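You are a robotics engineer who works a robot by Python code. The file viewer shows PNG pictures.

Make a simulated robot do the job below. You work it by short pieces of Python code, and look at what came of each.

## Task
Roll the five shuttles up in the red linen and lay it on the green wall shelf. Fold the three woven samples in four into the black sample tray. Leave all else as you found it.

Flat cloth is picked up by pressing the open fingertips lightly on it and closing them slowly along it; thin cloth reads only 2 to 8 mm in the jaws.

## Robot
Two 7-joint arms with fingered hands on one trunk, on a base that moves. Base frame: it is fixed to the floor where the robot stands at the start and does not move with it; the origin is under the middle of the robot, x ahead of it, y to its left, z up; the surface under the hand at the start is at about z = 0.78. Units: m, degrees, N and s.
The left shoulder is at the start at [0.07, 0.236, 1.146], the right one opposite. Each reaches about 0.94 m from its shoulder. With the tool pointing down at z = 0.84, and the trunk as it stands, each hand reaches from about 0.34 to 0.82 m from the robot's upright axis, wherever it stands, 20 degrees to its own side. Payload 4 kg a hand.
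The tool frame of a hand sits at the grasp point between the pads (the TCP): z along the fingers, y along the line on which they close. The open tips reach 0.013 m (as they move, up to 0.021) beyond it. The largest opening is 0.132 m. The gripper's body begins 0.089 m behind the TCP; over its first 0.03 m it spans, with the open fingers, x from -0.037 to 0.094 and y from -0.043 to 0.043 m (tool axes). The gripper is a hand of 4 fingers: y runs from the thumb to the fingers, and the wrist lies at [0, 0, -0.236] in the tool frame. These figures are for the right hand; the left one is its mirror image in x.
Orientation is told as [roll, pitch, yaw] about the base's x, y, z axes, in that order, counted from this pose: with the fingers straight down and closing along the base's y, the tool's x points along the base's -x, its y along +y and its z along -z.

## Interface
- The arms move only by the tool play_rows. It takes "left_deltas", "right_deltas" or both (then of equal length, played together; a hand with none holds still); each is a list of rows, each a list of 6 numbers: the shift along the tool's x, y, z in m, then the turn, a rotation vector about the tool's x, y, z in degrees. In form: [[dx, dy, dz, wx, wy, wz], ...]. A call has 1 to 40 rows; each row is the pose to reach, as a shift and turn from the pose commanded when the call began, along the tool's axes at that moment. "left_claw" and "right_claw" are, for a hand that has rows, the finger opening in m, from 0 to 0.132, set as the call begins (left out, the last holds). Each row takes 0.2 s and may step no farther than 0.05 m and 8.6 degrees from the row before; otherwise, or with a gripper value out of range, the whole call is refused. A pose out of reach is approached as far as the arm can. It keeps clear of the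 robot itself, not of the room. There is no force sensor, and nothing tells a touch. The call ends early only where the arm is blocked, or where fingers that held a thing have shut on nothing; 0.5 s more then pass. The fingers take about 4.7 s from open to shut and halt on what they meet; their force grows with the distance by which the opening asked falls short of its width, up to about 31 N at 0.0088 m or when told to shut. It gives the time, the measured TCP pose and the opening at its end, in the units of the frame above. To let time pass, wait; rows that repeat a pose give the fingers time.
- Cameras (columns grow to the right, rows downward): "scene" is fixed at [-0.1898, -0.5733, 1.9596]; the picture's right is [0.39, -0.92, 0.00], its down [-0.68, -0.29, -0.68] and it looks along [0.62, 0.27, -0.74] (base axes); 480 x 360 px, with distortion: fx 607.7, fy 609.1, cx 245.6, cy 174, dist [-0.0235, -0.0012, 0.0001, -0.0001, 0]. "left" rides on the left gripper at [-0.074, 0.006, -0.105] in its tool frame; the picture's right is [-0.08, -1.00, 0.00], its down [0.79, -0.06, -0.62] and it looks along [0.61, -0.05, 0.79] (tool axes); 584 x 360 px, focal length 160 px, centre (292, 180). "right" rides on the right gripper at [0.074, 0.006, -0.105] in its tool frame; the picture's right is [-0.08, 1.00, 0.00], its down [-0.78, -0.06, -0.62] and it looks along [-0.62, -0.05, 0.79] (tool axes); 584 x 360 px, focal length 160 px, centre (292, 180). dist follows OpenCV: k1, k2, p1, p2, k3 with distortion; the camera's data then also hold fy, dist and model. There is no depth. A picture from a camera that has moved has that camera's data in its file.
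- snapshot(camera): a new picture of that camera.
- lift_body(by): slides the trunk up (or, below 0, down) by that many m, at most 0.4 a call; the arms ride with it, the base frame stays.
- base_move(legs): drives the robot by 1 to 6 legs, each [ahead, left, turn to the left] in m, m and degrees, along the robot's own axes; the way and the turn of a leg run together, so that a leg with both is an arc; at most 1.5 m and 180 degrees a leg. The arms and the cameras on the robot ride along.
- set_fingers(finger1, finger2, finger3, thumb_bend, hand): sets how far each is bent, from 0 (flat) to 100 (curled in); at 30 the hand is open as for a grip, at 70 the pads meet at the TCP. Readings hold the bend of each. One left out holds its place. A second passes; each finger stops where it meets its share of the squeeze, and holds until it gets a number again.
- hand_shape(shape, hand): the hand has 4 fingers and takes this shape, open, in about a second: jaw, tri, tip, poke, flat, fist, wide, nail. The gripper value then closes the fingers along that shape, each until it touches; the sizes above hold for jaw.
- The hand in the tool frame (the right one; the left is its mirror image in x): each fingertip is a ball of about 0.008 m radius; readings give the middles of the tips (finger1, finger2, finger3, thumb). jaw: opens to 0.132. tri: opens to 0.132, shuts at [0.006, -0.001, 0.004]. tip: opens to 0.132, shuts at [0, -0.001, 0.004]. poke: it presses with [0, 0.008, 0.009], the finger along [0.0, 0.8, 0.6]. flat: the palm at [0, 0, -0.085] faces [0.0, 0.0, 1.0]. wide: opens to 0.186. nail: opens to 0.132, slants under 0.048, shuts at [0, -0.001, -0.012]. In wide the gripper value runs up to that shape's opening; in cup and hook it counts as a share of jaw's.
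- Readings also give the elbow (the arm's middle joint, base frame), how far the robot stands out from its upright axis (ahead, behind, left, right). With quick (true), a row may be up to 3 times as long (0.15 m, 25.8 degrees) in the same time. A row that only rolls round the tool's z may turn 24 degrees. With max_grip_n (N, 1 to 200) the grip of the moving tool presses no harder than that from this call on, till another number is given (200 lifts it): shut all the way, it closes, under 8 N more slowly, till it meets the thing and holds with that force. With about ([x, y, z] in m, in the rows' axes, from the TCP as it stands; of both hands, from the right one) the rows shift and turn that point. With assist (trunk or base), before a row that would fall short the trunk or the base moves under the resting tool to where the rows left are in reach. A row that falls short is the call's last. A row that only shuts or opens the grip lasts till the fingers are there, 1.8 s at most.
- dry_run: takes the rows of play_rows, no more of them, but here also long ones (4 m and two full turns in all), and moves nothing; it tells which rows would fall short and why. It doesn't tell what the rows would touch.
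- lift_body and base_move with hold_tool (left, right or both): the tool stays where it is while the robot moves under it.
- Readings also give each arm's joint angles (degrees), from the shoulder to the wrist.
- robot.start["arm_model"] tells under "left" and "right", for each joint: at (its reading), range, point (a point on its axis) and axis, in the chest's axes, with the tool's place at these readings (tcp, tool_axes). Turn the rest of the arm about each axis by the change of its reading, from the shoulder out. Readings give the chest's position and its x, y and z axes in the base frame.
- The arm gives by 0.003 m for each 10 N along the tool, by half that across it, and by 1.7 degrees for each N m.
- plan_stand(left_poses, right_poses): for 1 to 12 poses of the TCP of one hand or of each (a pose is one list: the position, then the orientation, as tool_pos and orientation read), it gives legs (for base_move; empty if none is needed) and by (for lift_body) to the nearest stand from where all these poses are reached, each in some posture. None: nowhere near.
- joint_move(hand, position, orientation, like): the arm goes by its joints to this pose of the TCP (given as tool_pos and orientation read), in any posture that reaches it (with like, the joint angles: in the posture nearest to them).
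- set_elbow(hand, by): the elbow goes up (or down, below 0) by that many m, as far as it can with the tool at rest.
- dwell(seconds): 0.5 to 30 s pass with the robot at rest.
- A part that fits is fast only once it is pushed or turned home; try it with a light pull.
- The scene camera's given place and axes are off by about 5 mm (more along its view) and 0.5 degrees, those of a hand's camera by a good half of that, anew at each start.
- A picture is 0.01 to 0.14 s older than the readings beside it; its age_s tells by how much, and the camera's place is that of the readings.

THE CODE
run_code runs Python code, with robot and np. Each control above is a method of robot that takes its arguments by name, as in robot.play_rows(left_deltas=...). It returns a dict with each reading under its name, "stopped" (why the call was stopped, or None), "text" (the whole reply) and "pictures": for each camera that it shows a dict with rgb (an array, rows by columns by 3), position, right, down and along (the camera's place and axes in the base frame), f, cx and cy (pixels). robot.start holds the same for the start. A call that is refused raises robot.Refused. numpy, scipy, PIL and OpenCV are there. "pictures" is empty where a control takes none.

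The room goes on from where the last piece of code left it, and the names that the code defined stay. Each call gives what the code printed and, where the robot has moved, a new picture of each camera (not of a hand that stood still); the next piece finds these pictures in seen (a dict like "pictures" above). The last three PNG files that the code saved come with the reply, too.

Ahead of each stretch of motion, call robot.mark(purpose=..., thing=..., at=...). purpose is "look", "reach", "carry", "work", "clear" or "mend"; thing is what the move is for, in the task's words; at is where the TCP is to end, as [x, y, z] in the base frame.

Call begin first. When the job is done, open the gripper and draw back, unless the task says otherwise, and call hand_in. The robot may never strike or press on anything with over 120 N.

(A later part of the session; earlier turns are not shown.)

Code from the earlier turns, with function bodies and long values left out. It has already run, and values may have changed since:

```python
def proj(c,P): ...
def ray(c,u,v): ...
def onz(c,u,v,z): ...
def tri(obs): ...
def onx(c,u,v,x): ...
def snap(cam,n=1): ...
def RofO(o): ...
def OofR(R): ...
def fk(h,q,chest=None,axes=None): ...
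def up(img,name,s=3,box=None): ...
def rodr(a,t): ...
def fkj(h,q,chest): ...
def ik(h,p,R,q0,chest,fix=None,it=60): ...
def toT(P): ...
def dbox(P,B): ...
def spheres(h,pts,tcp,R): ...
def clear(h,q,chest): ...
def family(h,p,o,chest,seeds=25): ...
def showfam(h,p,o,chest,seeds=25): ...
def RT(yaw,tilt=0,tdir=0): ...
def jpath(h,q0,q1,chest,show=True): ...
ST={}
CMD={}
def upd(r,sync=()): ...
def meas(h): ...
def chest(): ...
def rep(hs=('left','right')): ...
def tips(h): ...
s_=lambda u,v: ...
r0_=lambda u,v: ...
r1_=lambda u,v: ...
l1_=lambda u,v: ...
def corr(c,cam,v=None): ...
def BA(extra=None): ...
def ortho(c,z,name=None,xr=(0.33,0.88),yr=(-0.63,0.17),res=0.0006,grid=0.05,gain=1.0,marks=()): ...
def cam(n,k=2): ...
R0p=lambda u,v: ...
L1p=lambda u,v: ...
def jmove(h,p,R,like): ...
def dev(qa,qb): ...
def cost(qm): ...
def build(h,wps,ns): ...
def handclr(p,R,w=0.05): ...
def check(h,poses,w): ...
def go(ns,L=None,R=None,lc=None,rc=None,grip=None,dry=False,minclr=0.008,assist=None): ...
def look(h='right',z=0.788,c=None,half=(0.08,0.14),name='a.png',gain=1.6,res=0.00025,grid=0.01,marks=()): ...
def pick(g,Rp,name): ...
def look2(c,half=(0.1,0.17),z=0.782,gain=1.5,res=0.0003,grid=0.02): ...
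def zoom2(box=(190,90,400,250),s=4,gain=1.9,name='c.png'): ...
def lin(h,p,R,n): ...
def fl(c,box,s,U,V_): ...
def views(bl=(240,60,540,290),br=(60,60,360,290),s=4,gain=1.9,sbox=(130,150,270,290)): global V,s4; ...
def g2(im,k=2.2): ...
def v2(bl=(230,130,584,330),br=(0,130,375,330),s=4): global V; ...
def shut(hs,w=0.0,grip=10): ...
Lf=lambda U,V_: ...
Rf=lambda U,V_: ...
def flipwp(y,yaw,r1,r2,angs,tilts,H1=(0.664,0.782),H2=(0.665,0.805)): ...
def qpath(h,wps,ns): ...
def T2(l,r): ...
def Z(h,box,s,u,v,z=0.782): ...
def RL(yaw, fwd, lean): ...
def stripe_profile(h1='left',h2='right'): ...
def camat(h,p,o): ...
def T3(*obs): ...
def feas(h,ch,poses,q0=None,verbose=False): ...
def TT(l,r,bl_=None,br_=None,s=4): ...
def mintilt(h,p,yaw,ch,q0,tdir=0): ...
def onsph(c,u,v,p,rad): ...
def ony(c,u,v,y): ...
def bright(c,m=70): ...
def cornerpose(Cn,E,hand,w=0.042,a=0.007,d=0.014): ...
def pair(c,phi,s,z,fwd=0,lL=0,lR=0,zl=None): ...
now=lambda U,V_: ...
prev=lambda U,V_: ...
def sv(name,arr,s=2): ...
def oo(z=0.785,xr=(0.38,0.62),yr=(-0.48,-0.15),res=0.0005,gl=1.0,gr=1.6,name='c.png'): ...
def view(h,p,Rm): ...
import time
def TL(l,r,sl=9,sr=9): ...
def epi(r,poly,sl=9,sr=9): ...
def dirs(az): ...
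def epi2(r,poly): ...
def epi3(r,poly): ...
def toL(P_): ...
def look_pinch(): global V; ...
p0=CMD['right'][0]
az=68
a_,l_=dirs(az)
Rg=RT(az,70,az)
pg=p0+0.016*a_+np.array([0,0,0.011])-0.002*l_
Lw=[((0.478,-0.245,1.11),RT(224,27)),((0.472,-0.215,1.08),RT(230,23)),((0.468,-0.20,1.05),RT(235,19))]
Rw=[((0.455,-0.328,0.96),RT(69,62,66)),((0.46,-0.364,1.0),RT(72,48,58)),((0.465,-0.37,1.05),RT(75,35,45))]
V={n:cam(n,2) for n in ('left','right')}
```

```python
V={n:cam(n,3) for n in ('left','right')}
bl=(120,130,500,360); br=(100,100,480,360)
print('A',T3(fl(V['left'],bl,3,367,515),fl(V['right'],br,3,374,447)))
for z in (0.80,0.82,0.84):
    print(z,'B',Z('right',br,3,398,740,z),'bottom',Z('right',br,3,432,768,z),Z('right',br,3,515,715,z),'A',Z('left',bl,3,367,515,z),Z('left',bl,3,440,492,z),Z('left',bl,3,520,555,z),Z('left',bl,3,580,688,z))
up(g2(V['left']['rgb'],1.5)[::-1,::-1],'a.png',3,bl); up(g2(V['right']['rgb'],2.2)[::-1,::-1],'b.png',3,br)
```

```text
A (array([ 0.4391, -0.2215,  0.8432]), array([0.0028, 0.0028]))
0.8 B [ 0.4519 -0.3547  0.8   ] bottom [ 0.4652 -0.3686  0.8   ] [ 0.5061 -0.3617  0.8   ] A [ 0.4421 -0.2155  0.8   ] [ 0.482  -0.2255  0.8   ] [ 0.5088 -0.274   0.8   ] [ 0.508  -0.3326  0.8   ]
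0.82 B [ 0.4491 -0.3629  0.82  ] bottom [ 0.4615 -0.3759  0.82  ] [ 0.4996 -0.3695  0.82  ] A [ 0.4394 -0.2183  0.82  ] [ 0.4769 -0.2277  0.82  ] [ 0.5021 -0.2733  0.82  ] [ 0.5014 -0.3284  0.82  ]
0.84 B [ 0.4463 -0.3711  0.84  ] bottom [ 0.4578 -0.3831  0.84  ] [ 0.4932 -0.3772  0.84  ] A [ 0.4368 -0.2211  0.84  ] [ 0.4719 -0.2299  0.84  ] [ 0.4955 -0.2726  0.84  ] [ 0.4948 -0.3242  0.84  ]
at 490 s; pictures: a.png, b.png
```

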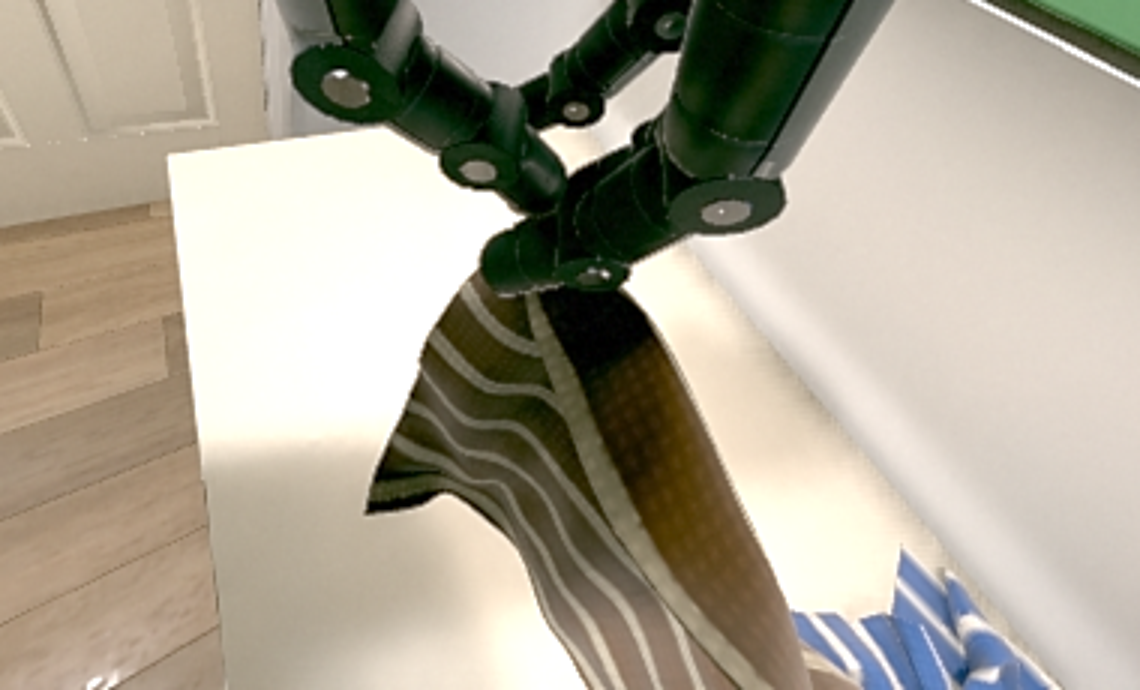

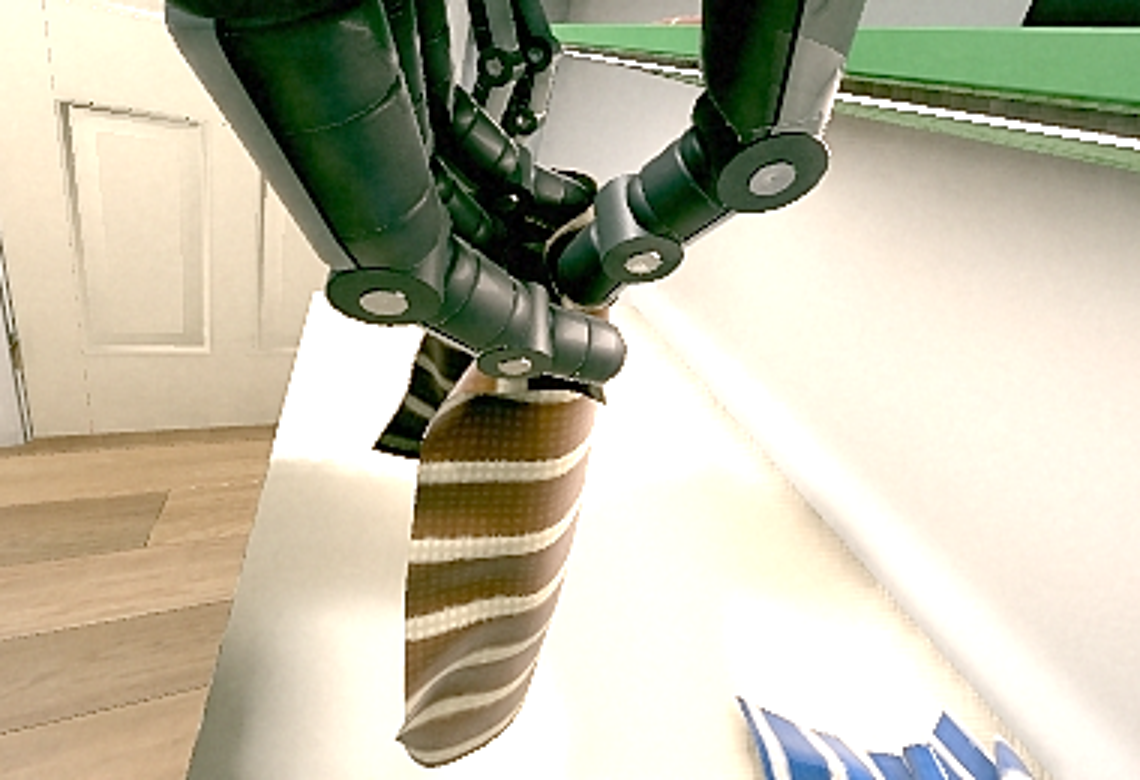

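```python
Lw=[((0.435,-0.20,1.025),RT(237,14)),((0.478,-0.199,0.97),RT(240,12)),((0.53,-0.198,0.91),RT(242,12))]
Rw=[((0.435,-0.372,1.025),RT(77,28,48)),((0.478,-0.372,0.97),RT(78,24,52)),((0.53,-0.372,0.91),RT(80,22,52))]
robot.mark(purpose='work',thing='brown woven sample',at=[0.53,-0.372,0.91])
go([4,5,5],L=Lw,R=Rw)
V={n:cam(n,3) for n in ('left','right')}
up(g2(V['left']['rgb'],1.2)[::-1,::-1],'a.png',3,bl); up(g2(V['right']['rgb'],1.8)[::-1,::-1],'b.png',3,br)
oo(z=0.783,xr=(0.36,0.62),yr=(-0.47,-0.10),res=0.0006)
```

```text
left n 14 step 0.021 1.8 min clr arm/shelf,arm/wall,hand/shelf,hand/wall [0.052 0.267 0.081 0.246] ikfail [] q_end [ 15.   1.  -7.  91.  14. -94. -35.]
  right n 14 step 0.021 2.4 min clr arm/shelf,arm/wall,hand/shelf,hand/wall [0.05  0.262 0.087 0.247] ikfail [] q_end [ 53.  14. -66.  73. -63. -35. -45.]
left p [ 0.5298 -0.1996  0.9102] o [10.4, 5.7, -117.8] err [-0.2 -1.6  0.2] [ 0.2  0.2 -0.3] w 0.0 q [ 16   1 -10  90  26 -94 -44] clr [0.053 0.268]
right p [ 0.5313 -0.3735  0.9103] o [-10.8, -19.7, 81.9] err [ 1.3 -1.5  0.3] [ 0.4 -0.1  0. ] w 0.0 q [ 58  16 -76  74 -59 -29 -40] clr [0.05  0.261]
t 492.9 base [-0.0625, -0.4107, 0.1] chest [-0.0569, -0.4079, 1.4043]
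at 493 s; pictures: scene, right, left, a.png, b.png, c.png
```

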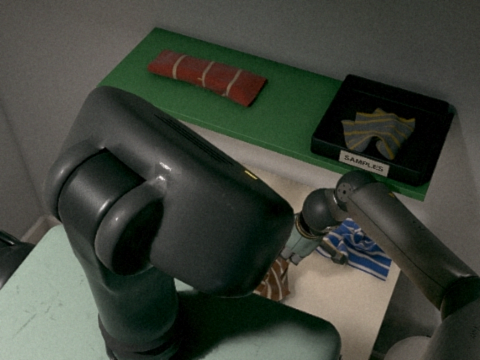

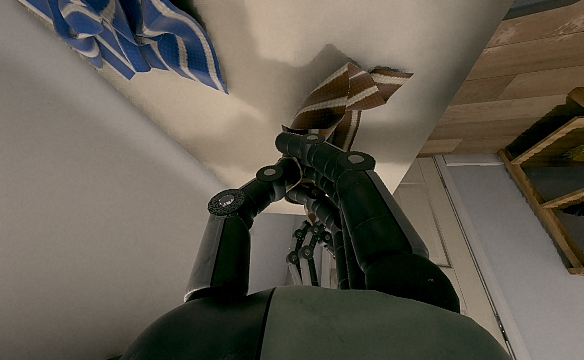

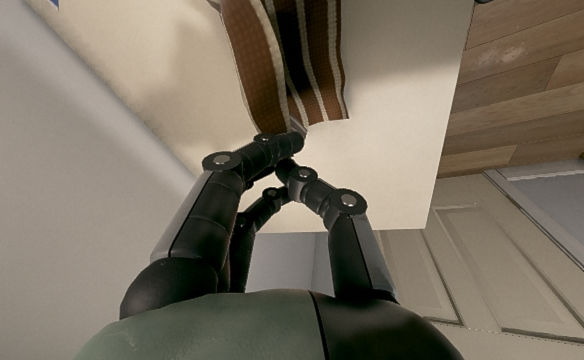

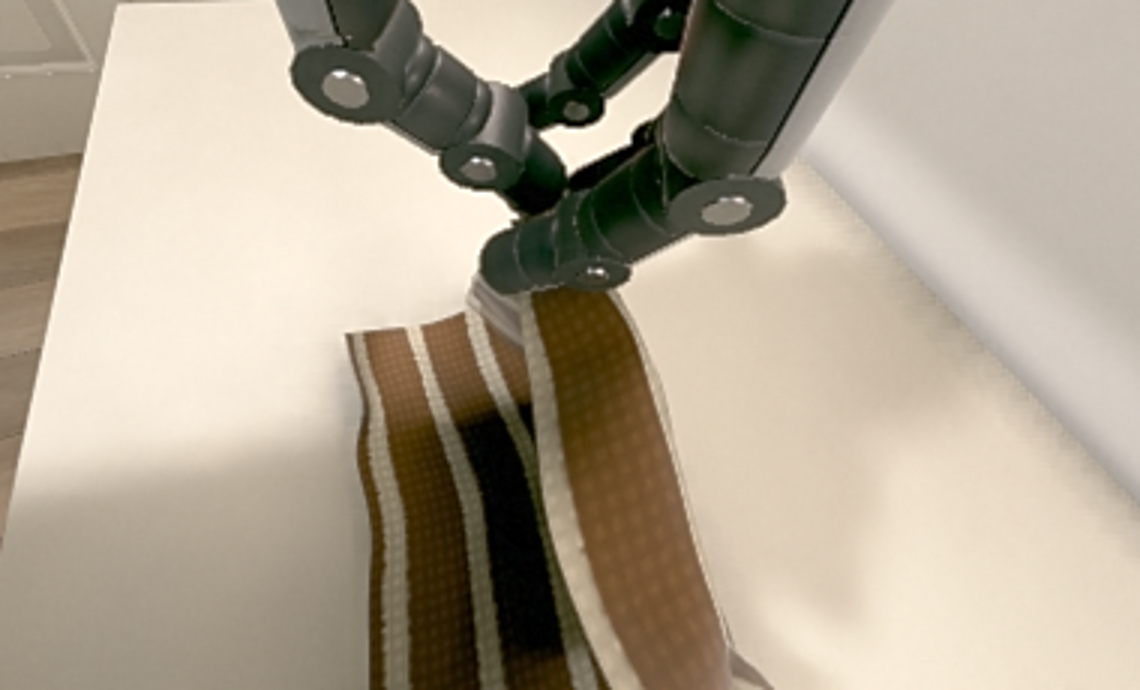

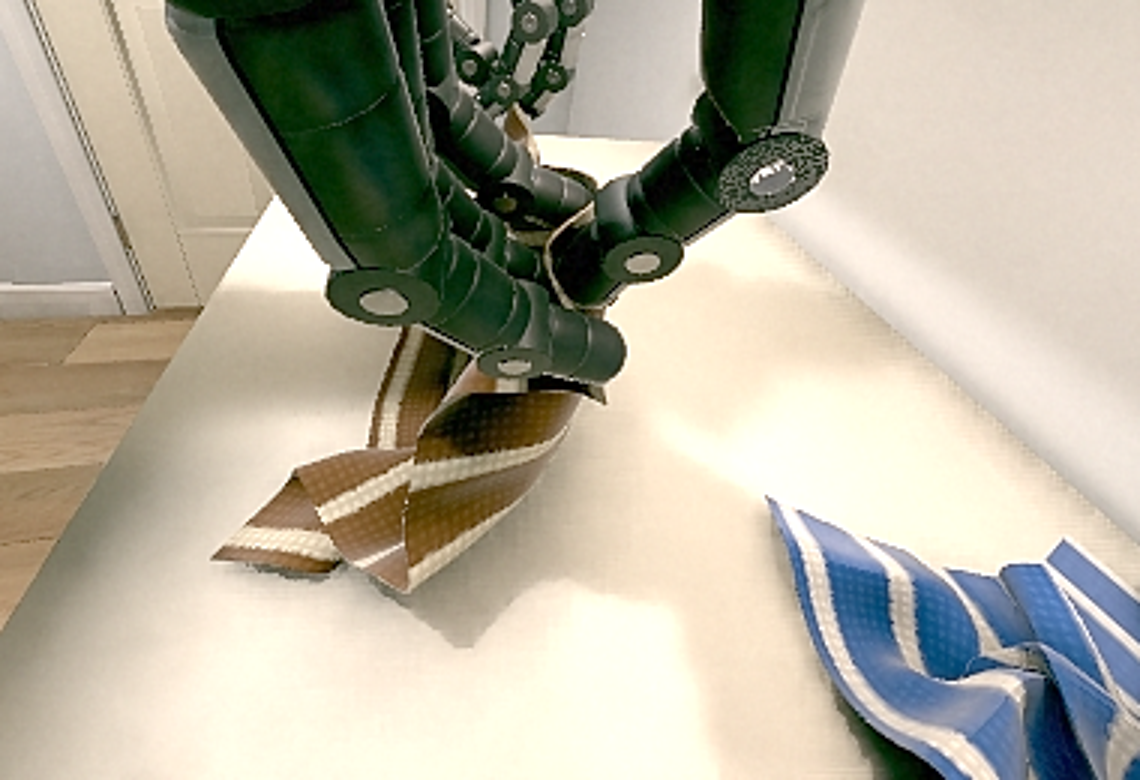

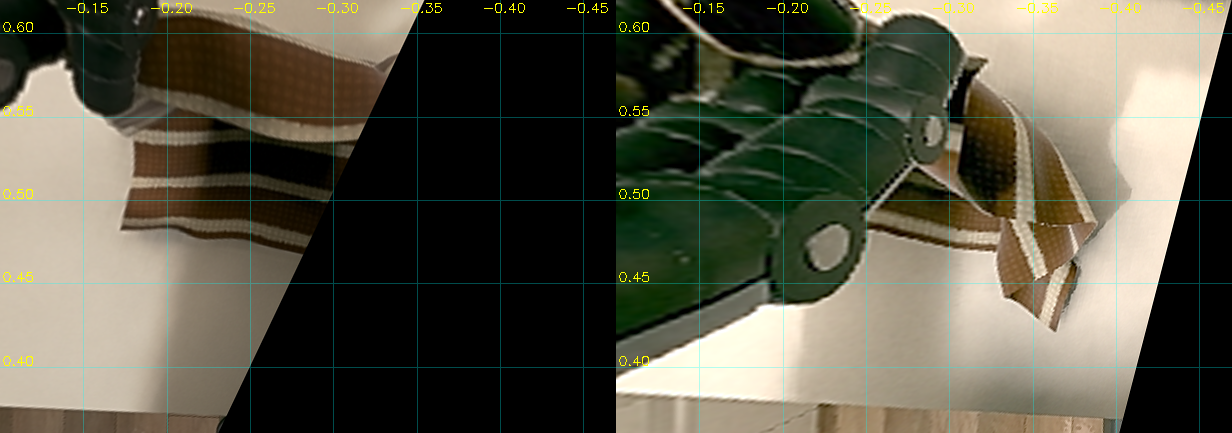

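```python
Lw=[((0.61,-0.165,0.87),RT(245,30)),((0.685,-0.14,0.842),RT(248,42))]
Rw=[((0.61,-0.341,0.875),RT(83,33,22)),((0.685,-0.316,0.848),RT(85,43,12))]
robot.mark(purpose='mend',thing='brown woven sample',at=[0.685,-0.316,0.848])
go([6,6],L=Lw,R=Rw,dry=True)
```

```text
left n 12 step 0.021 4.1 min clr arm/shelf,arm/wall,hand/shelf,hand/wall [0.052 0.155 0.118 0.11 ] ikfail [] q_end [ 25.  -9.  21.  60.   3. -41. -47.]
  right n 12 step 0.020 4.1 min clr arm/shelf,arm/wall,hand/shelf,hand/wall [0.05  0.148 0.114 0.111] ikfail [] q_end [ 56. -19. -94.  12. -15. -20. -70.]
at 493 s; pictures: scene
```

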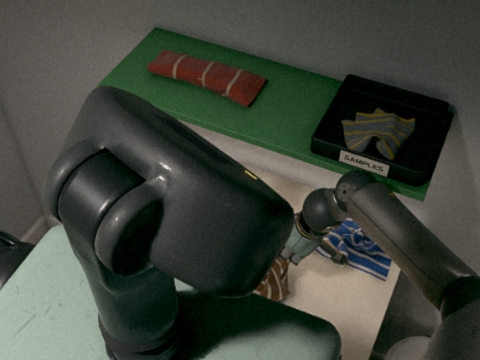

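```python
Lw=[((0.60,-0.17,0.875),RT(245,28)),((0.665,-0.145,0.845),RT(248,40))]
Rw=[((0.60,-0.346,0.88),RT(83,34,30)),((0.665,-0.321,0.85),RT(85,45,22))]
go([6,6],L=Lw,R=Rw)
V={n:cam(n,3) for n in ('left','right')}
bl=(60,130,500,360); br=(0,100,480,360)
up(g2(V['left']['rgb'],1.2)[::-1,::-1],'a.png',2.5,bl); up(g2(V['right']['rgb'],1.8)[::-1,::-1],'b.png',2.5,br)
oo(z=0.783,xr=(0.42,0.72),yr=(-0.45,-0.08),res=0.0006)
```

```text
left n 12 step 0.018 3.6 min clr arm/shelf,arm/wall,hand/shelf,hand/wall [0.052 0.173 0.117 0.13 ] ikfail [] q_end [ 22. -10.  20.  66.   4. -45. -47.]
  right n 12 step 0.018 3.7 min clr arm/shelf,arm/wall,hand/shelf,hand/wall [0.05  0.167 0.114 0.129] ikfail [] q_end [ 55.  -2. -94.  41. -13. -26. -66.]
left p [ 0.665  -0.146   0.8458] o [37.8, 13.8, -107.3] err [ 0.  -1.   0.8] [-0.1  0.1 -0.1] w 0.0 q [ 21  -8  16  66   3 -46 -42] clr [0.075 0.174]
right p [ 0.6656 -0.3216  0.8509] o [-41.9, -18.8, 92.1] err [ 0.6 -0.6  0.9] [ 0.1 -0.2 -0.2] w 0.0 q [ 55  -2 -94  42 -12 -26 -66] clr [0.072 0.166]
t 496.6 base [-0.0625, -0.4107, 0.1] chest [-0.0565, -0.4075, 1.4046]
at 497 s; pictures: scene, right, left, a.png, b.png, c.png
```

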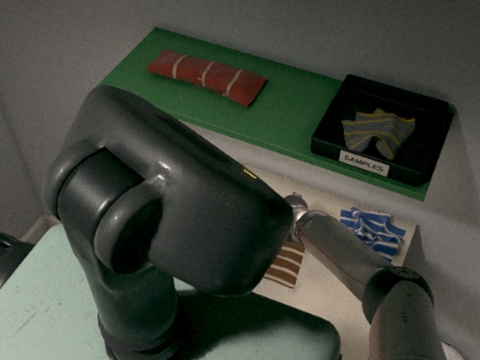

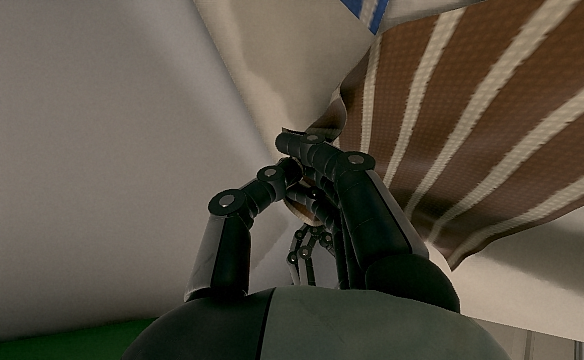

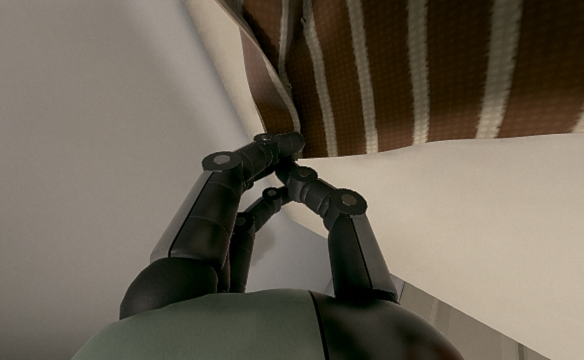

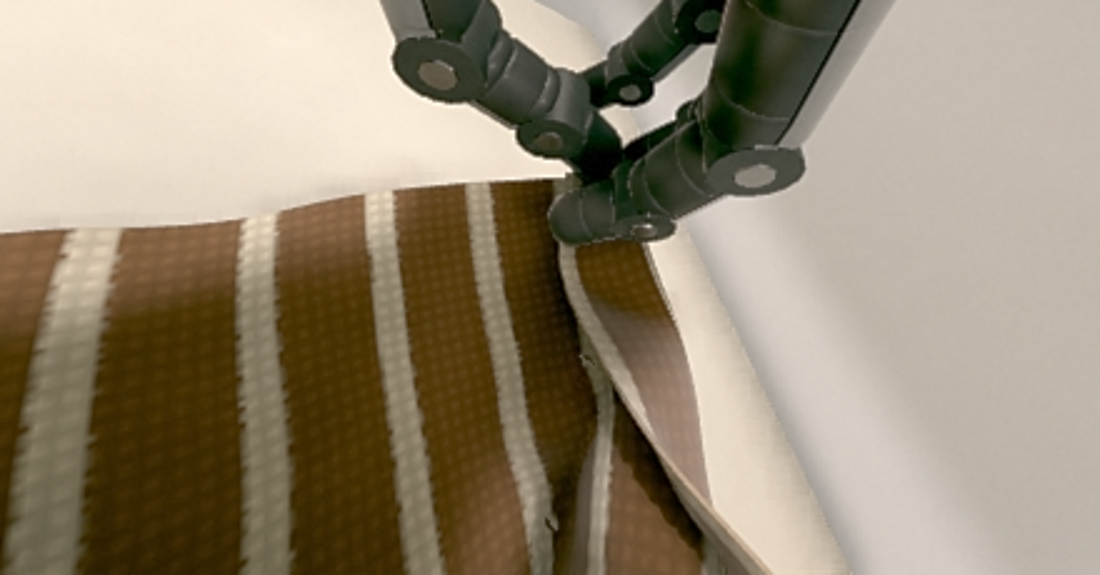

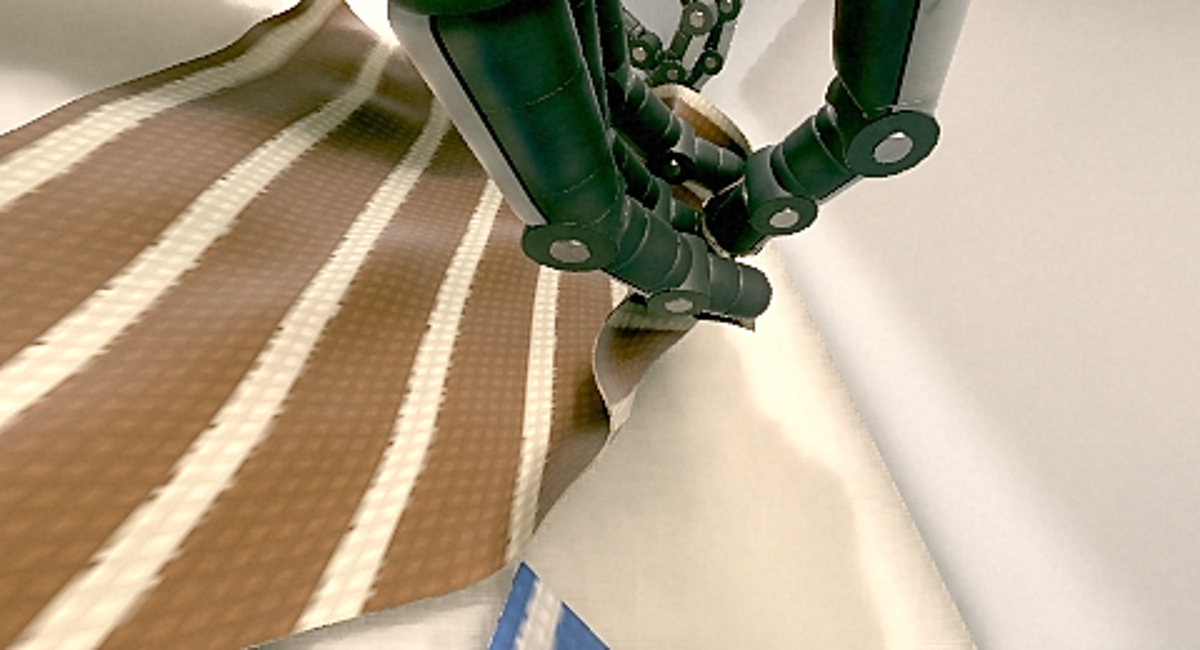

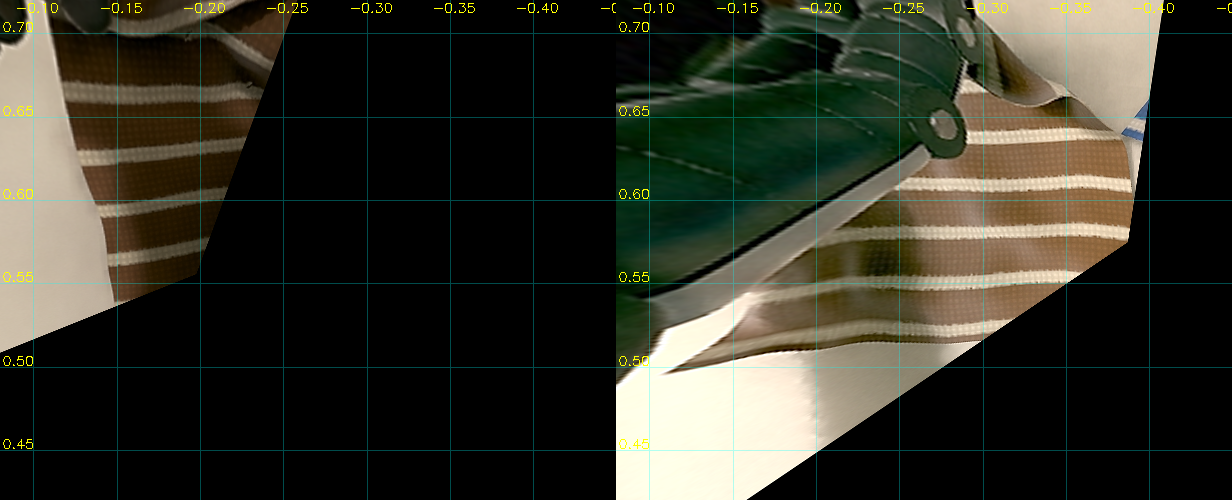

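```python
Lw=[((0.615,-0.157,0.878),RT(246,30)),((0.555,-0.166,0.862),RT(243,15))]
Rw=[((0.615,-0.334,0.882),RT(84,34,26)),((0.555,-0.343,0.864),RT(82,21,40))]
robot.mark(purpose='work',thing='brown woven sample',at=[0.525,-0.345,0.795])
go([5,5],L=Lw,R=Rw)
V={n:cam(n,3) for n in ('left','right','scene')}
bl=(120,130,500,360); br=(60,100,440,360)
up(g2(V['left']['rgb'],1.2)[::-1,::-1],'a.png',3,bl); up(g2(V['right']['rgb'],1.8)[::-1,::-1],'b.png',3,br)
oo(z=0.783,xr=(0.42,0.72),yr=(-0.45,-0.08),res=0.0006)
```

```text
left n 10 step 0.016 4.0 min clr arm/shelf,arm/wall,hand/shelf,hand/wall [0.052 0.175 0.141 0.133] ikfail [] q_end [ 16.  -2.   0.  81.  18. -82. -44.]
  right n 10 step 0.017 3.9 min clr arm/shelf,arm/wall,hand/shelf,hand/wall [0.038 0.169 0.136 0.133] ikfail [] q_end [ 56.   5. -78.  57. -53. -31. -50.]
left p [ 0.5546 -0.1669  0.863 ] o [13.3, 6.7, -116.2] err [-0.4 -0.9  1. ] [0.  0.1 0. ] w 0.0 q [ 16  -2   0  82  16 -82 -43] clr [0.052 0.249]
right p [ 0.555  -0.3443  0.8651] o [-14.4, -15.5, 84.1] err [ 0.  -1.3  1.1] [ 0.1 -0.   0.1] w 0.0 q [ 57   6 -78  58 -52 -31 -50] clr [0.04  0.242]
t 499.6 base [-0.0625, -0.4107, 0.1] chest [-0.0567, -0.4077, 1.4046]
at 500 s; pictures: scene, right, left, a.png, b.png, c.png
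```

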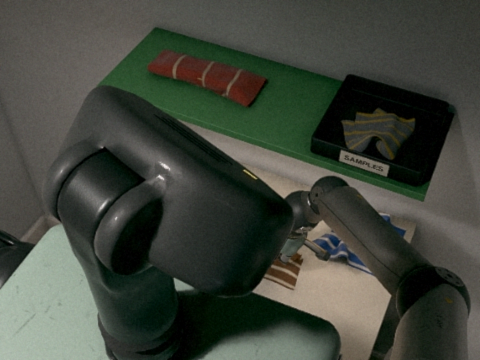

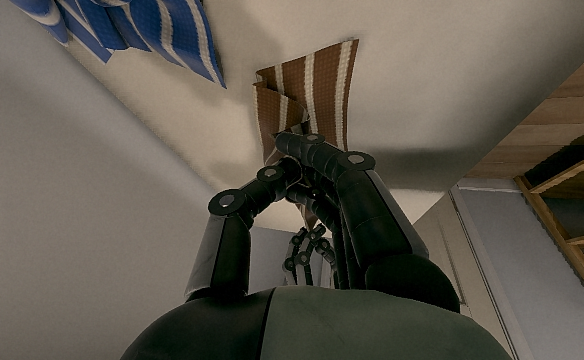

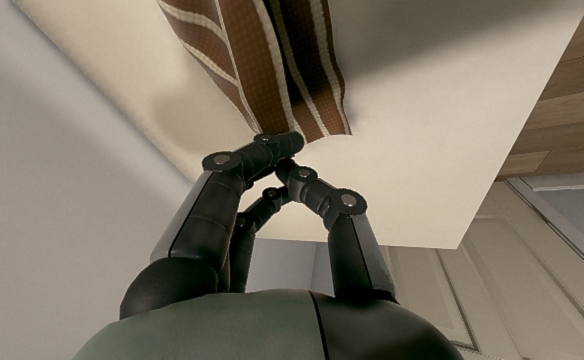

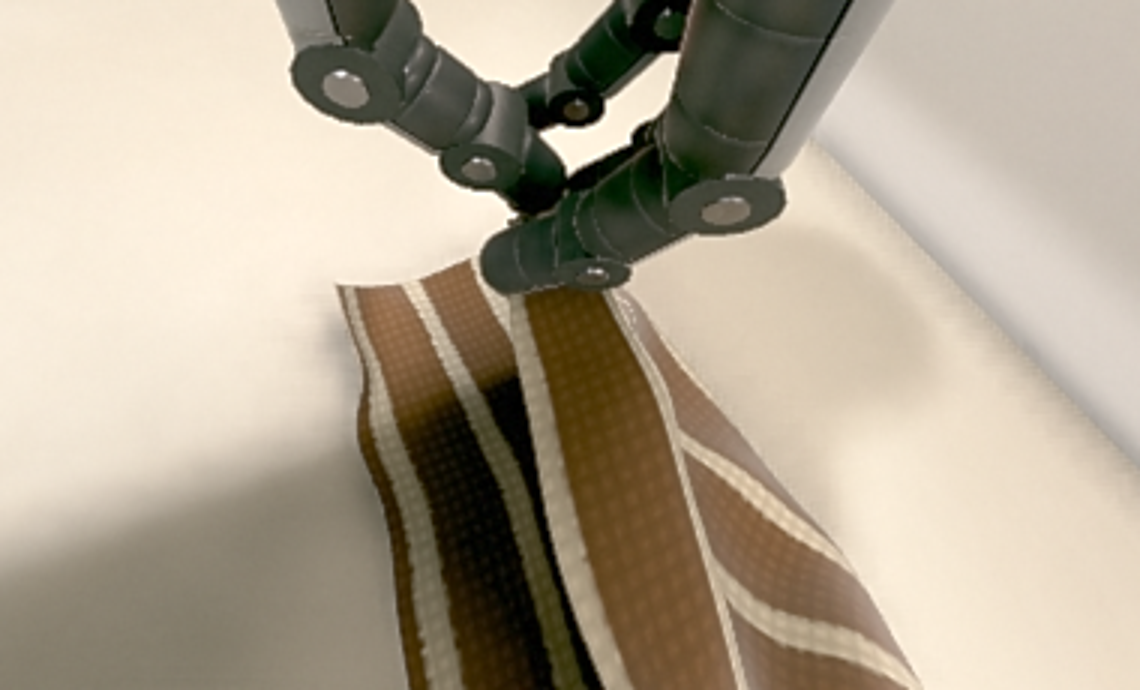

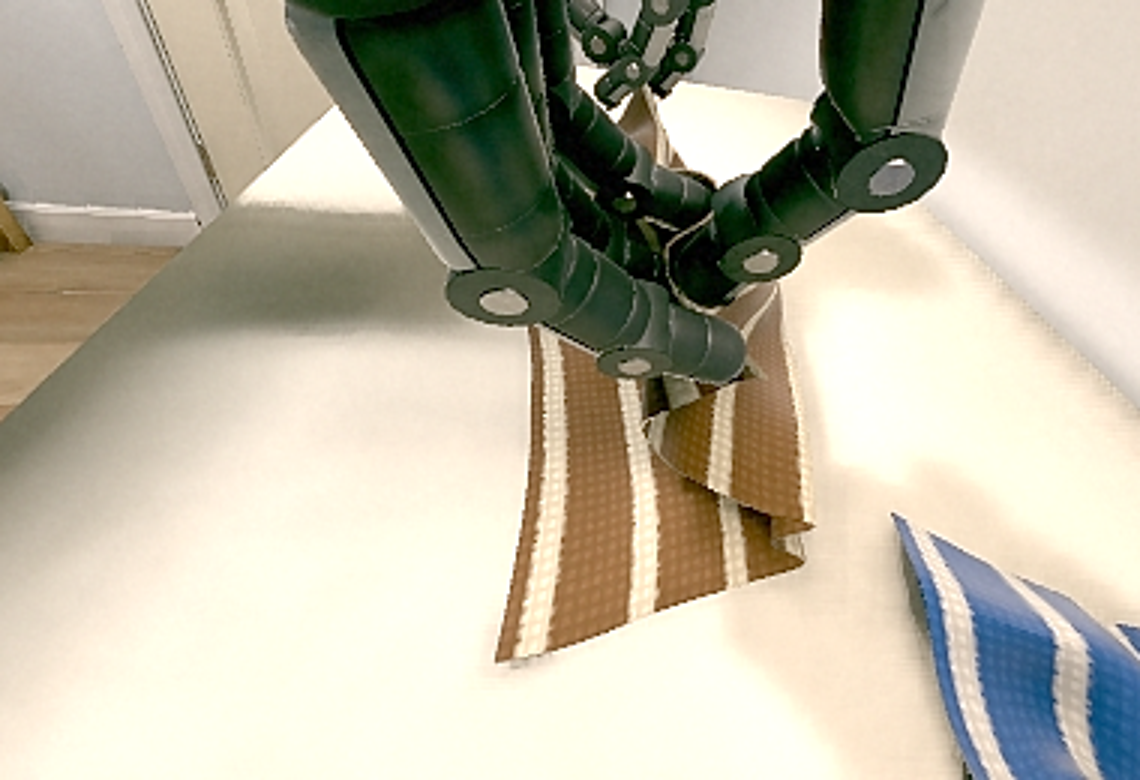

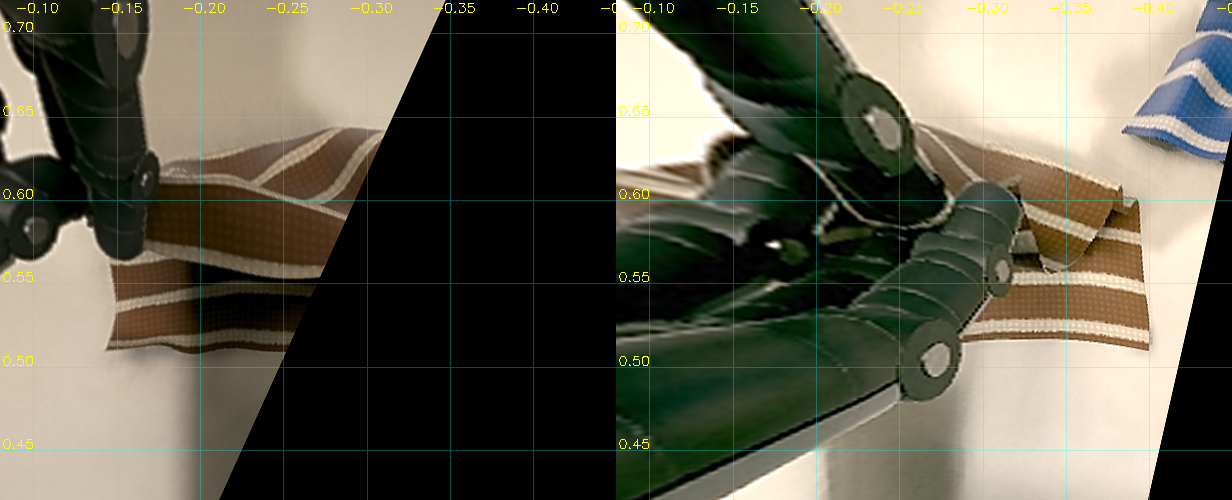

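```python
print({k:ST[k] for k in ST if 'bend' in k or 'finger' in k})
Lw=[((0.518,-0.167,0.822),RT(238,6))]
Rw=[((0.516,-0.348,0.826),RT(62,8,30))]
go([7],L=Lw,R=Rw)
V={n:cam(n,3) for n in ('left','right')}
up(g2(V['left']['rgb'],1.2)[::-1,::-1],'a.png',3,bl); up(g2(V['right']['rgb'],1.8)[::-1,::-1],'b.png',3,br)
oo(z=0.783,xr=(0.42,0.72),yr=(-0.45,-0.08),res=0.0006)
```

```text
{'left_bend': [74.0, 63.0, 75.0, 70.0], 'left_fingertips': [[-0.0231, -0.001, 0.0032], [-0.0003, 0.0188, 0.0061], [0.0233, -0.0034, 0.0032], [0.0, 0.0032, 0.0007]], 'right_bend': [75.0, 67.0, 74.0, 70.0], 'right_fingertips': [[0.0237, -0.0024, 0.0032], [-0.0002, 0.01, 0.0084], [-0.0226, -0.0004, 0.0028], [-0.0001, -0.0055, 0.0033]]}
  left n 7 step 0.012 2.2 min clr arm/shelf,arm/wall,hand/shelf,hand/wall [0.053 0.249 0.164 0.226] ikfail [] q_end [ 16.  -1.  -1.  76.  14. -86. -45.]
  right n 7 step 0.012 5.0 min clr arm/shelf,arm/wall,hand/shelf,hand/wall [0.031 0.243 0.159 0.228] ikfail [] q_end [ 55.  -6. -72.  40. -62. -37. -34.]
left p [ 0.5181 -0.1679  0.8228] o [5.4, 3.4, -121.7] err [ 0.1 -0.9  0.8] [ 0.  -0.4  0.1] w 0.0 q [ 15  -1  -1  77  14 -86 -45] clr [0.068 0.271]
right p [ 0.5162 -0.3486  0.8272] o [-4.2, -6.8, 62.2] err [ 0.2 -0.6  1.2] [ 0.  0. -0.] w 0.0 q [ 55  -5 -72  41 -62 -37 -34] clr [0.032 0.267]
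t 501.4 base [-0.0625, -0.4107, 0.1] chest [-0.057, -0.4073, 1.4046]
at 501 s; pictures: scene, right, left, a.png, b.png, c.png
```

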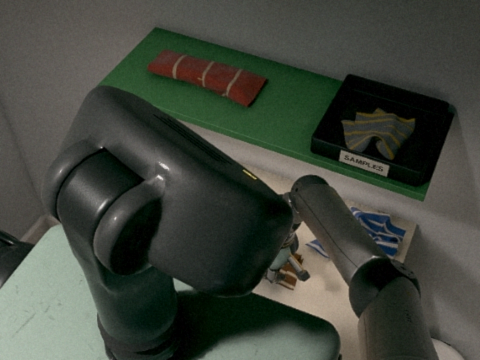

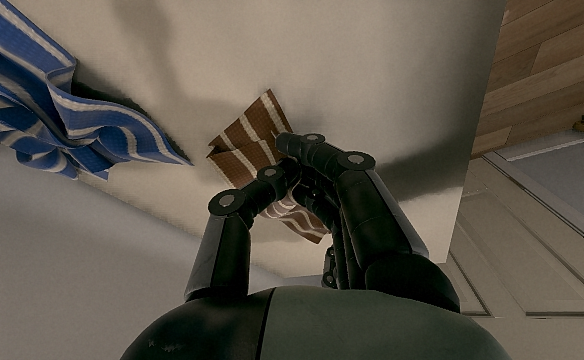

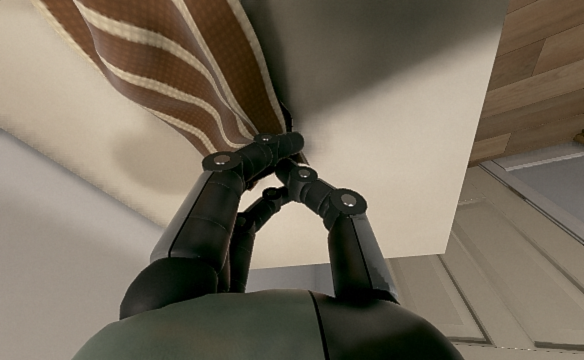

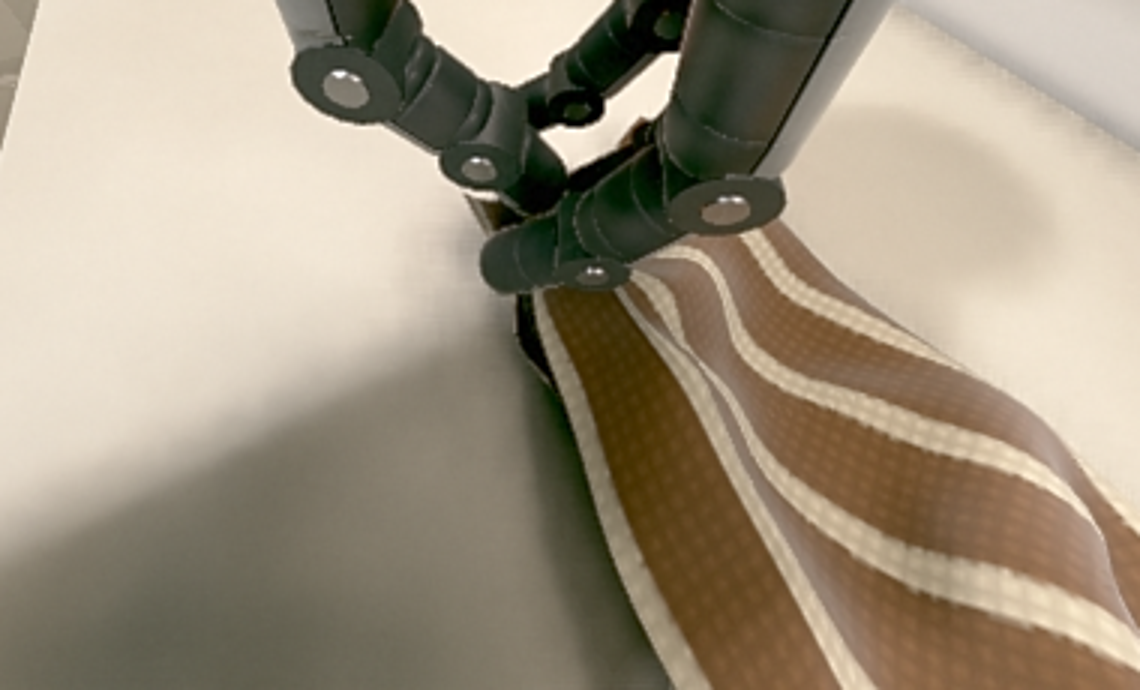

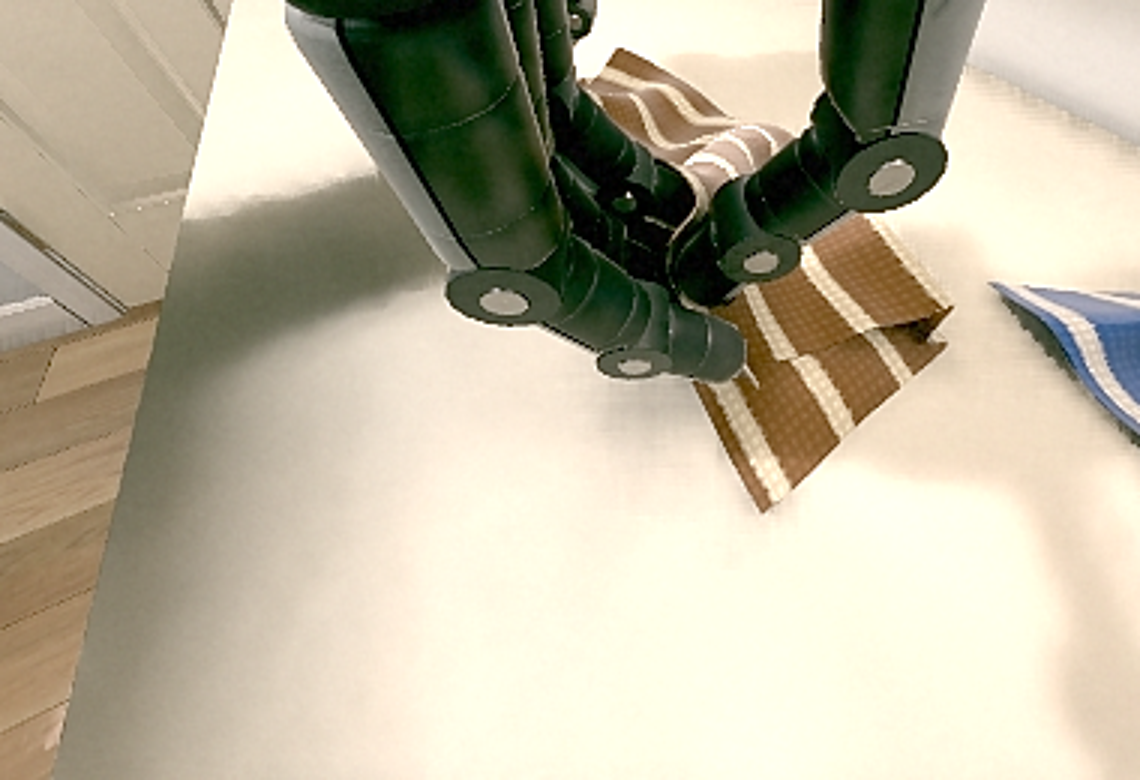

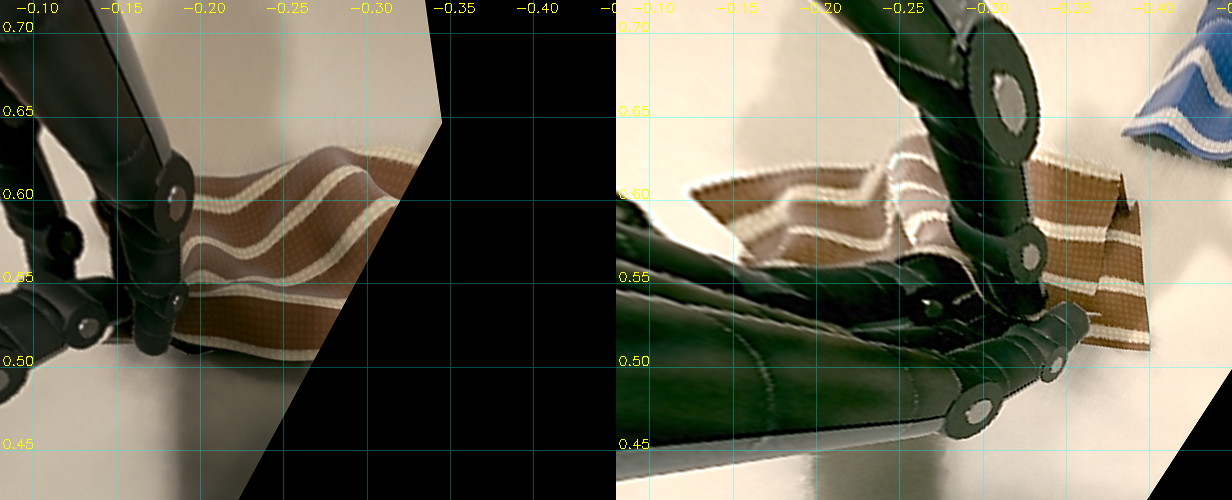

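```python
robot.mark(purpose='work',thing='brown woven sample',at=[0.519,-0.36,0.80])
r=upd(robot.set_fingers(finger1=58,finger3=58,hand='right')); print(ST['right_bend'],ST['right_fingertips'])
V={n:cam(n,3) for n in ('left','right')}
up(g2(V['left']['rgb'],1.2)[::-1,::-1],'a.png',3,bl); up(g2(V['right']['rgb'],1.8)[::-1,::-1],'b.png',6,(220,130,400,290))
```

```text
[72.0, 67.0, 71.0, 70.0] [[0.0233, 0.0047, 0.0036], [-0.0002, 0.01, 0.0084], [-0.0232, 0.008, 0.0037], [-0.0001, -0.0055, 0.0033]]
at 503 s; pictures: scene, right, a.png, b.png
```

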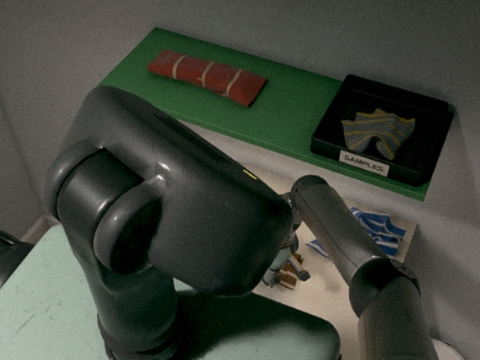

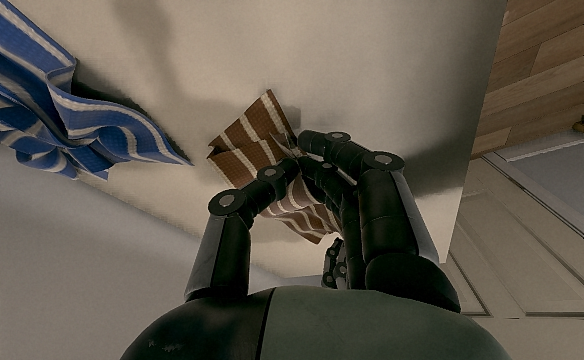

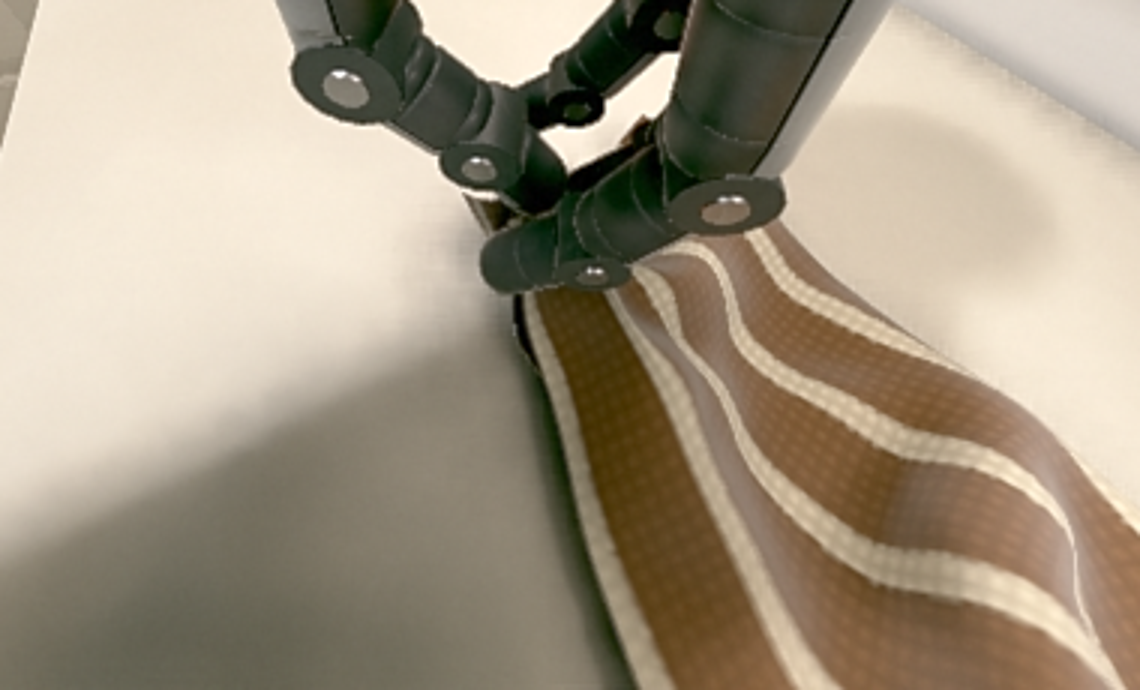

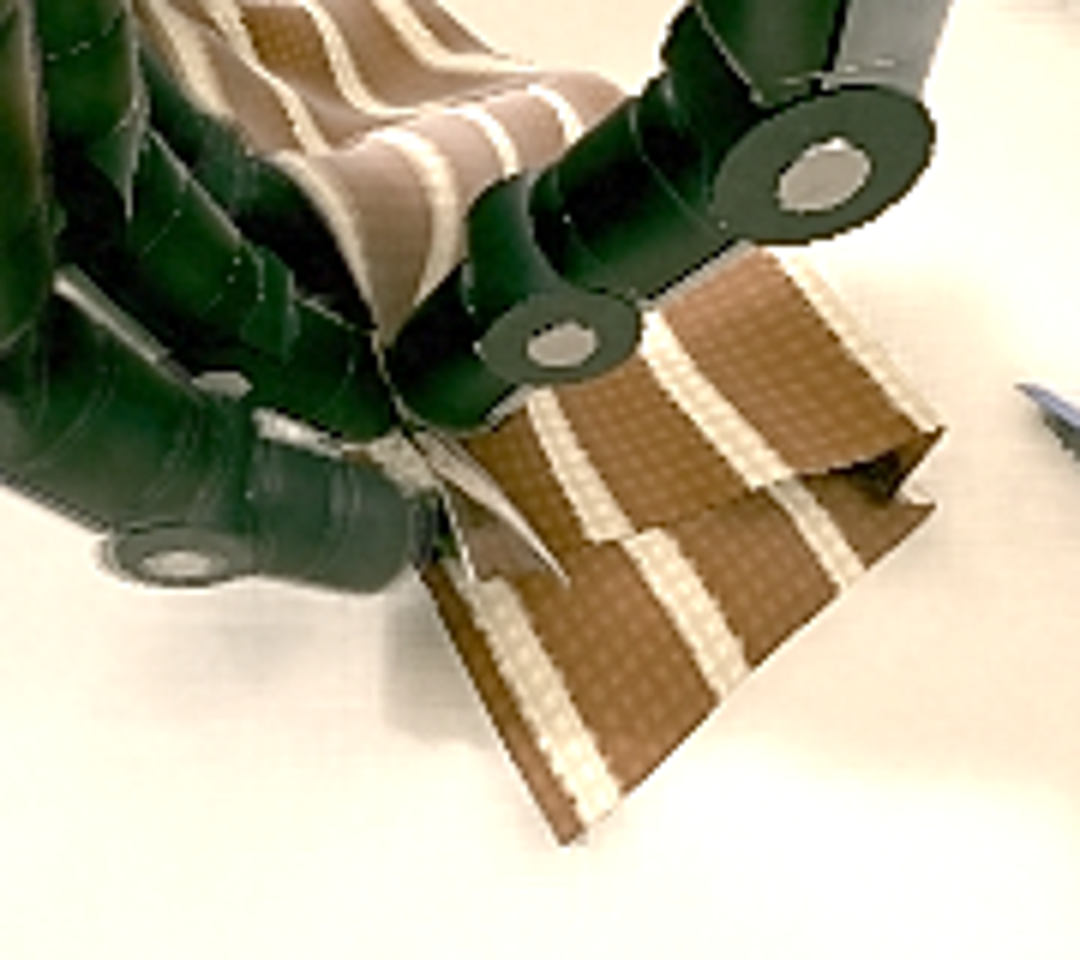

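```python
Lw=[((0.530,-0.165,0.819),RT(236,5)),((0.531,-0.163,0.797),RT(232,2))]
Rw=[((0.532,-0.358,0.824),RT(68,8,30)),((0.531,-0.361,0.799),RT(72,8,35))]
go([3,4],L=Lw,R=Rw)
V={n:cam(n,3) for n in ('left','right')}
up(g2(V['left']['rgb'],1.2)[::-1,::-1],'a.png',3,bl); up(g2(V['right']['rgb'],1.8)[::-1,::-1],'b.png',6,(220,110,420,290))
oo(z=0.785,xr=(0.42,0.72),yr=(-0.45,-0.08),res=0.0006)
print(ST['right_fingertips'])
```

```text
left n 7 step 0.007 1.7 min clr arm/shelf,arm/wall,hand/shelf,hand/wall [0.058 0.251 0.209 0.237] ikfail [] q_end [ 22.  -1.   1.  64.  10. -84. -48.]
  right n 7 step 0.009 2.6 min clr arm/shelf,arm/wall,hand/shelf,hand/wall [0.019 0.251 0.203 0.235] ikfail [] q_end [ 56.  -9. -76.  27. -56. -29. -51.]
left p [ 0.5312 -0.1638  0.7976] o [1.6, 1.6, -127.8] err [ 0.2 -0.8  0.6] [ 0.3 -0.2  0.2] w 0.0 q [ 21  -1   0  65  10 -84 -48] clr [0.063 0.252]
right p [ 0.5315 -0.3622  0.7997] o [-4.9, -6.2, 72.1] err [ 0.5 -1.2  0.7] [-0.2 -0.  -0.2] w 0.0256 q [ 56  -9 -77  28 -56 -29 -50] clr [0.026 0.251]
t 505.4 base [-0.0625, -0.4107, 0.1] chest [-0.0568, -0.4074, 1.4046]
[[0.0231, 0.0293, 0.0051], [-0.0002, 0.01, 0.0084], [-0.023, 0.0293, 0.005], [-0.0001, -0.0055, 0.0033]]
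at 505 s; pictures: scene, right, left, a.png, b.png, c.png
```

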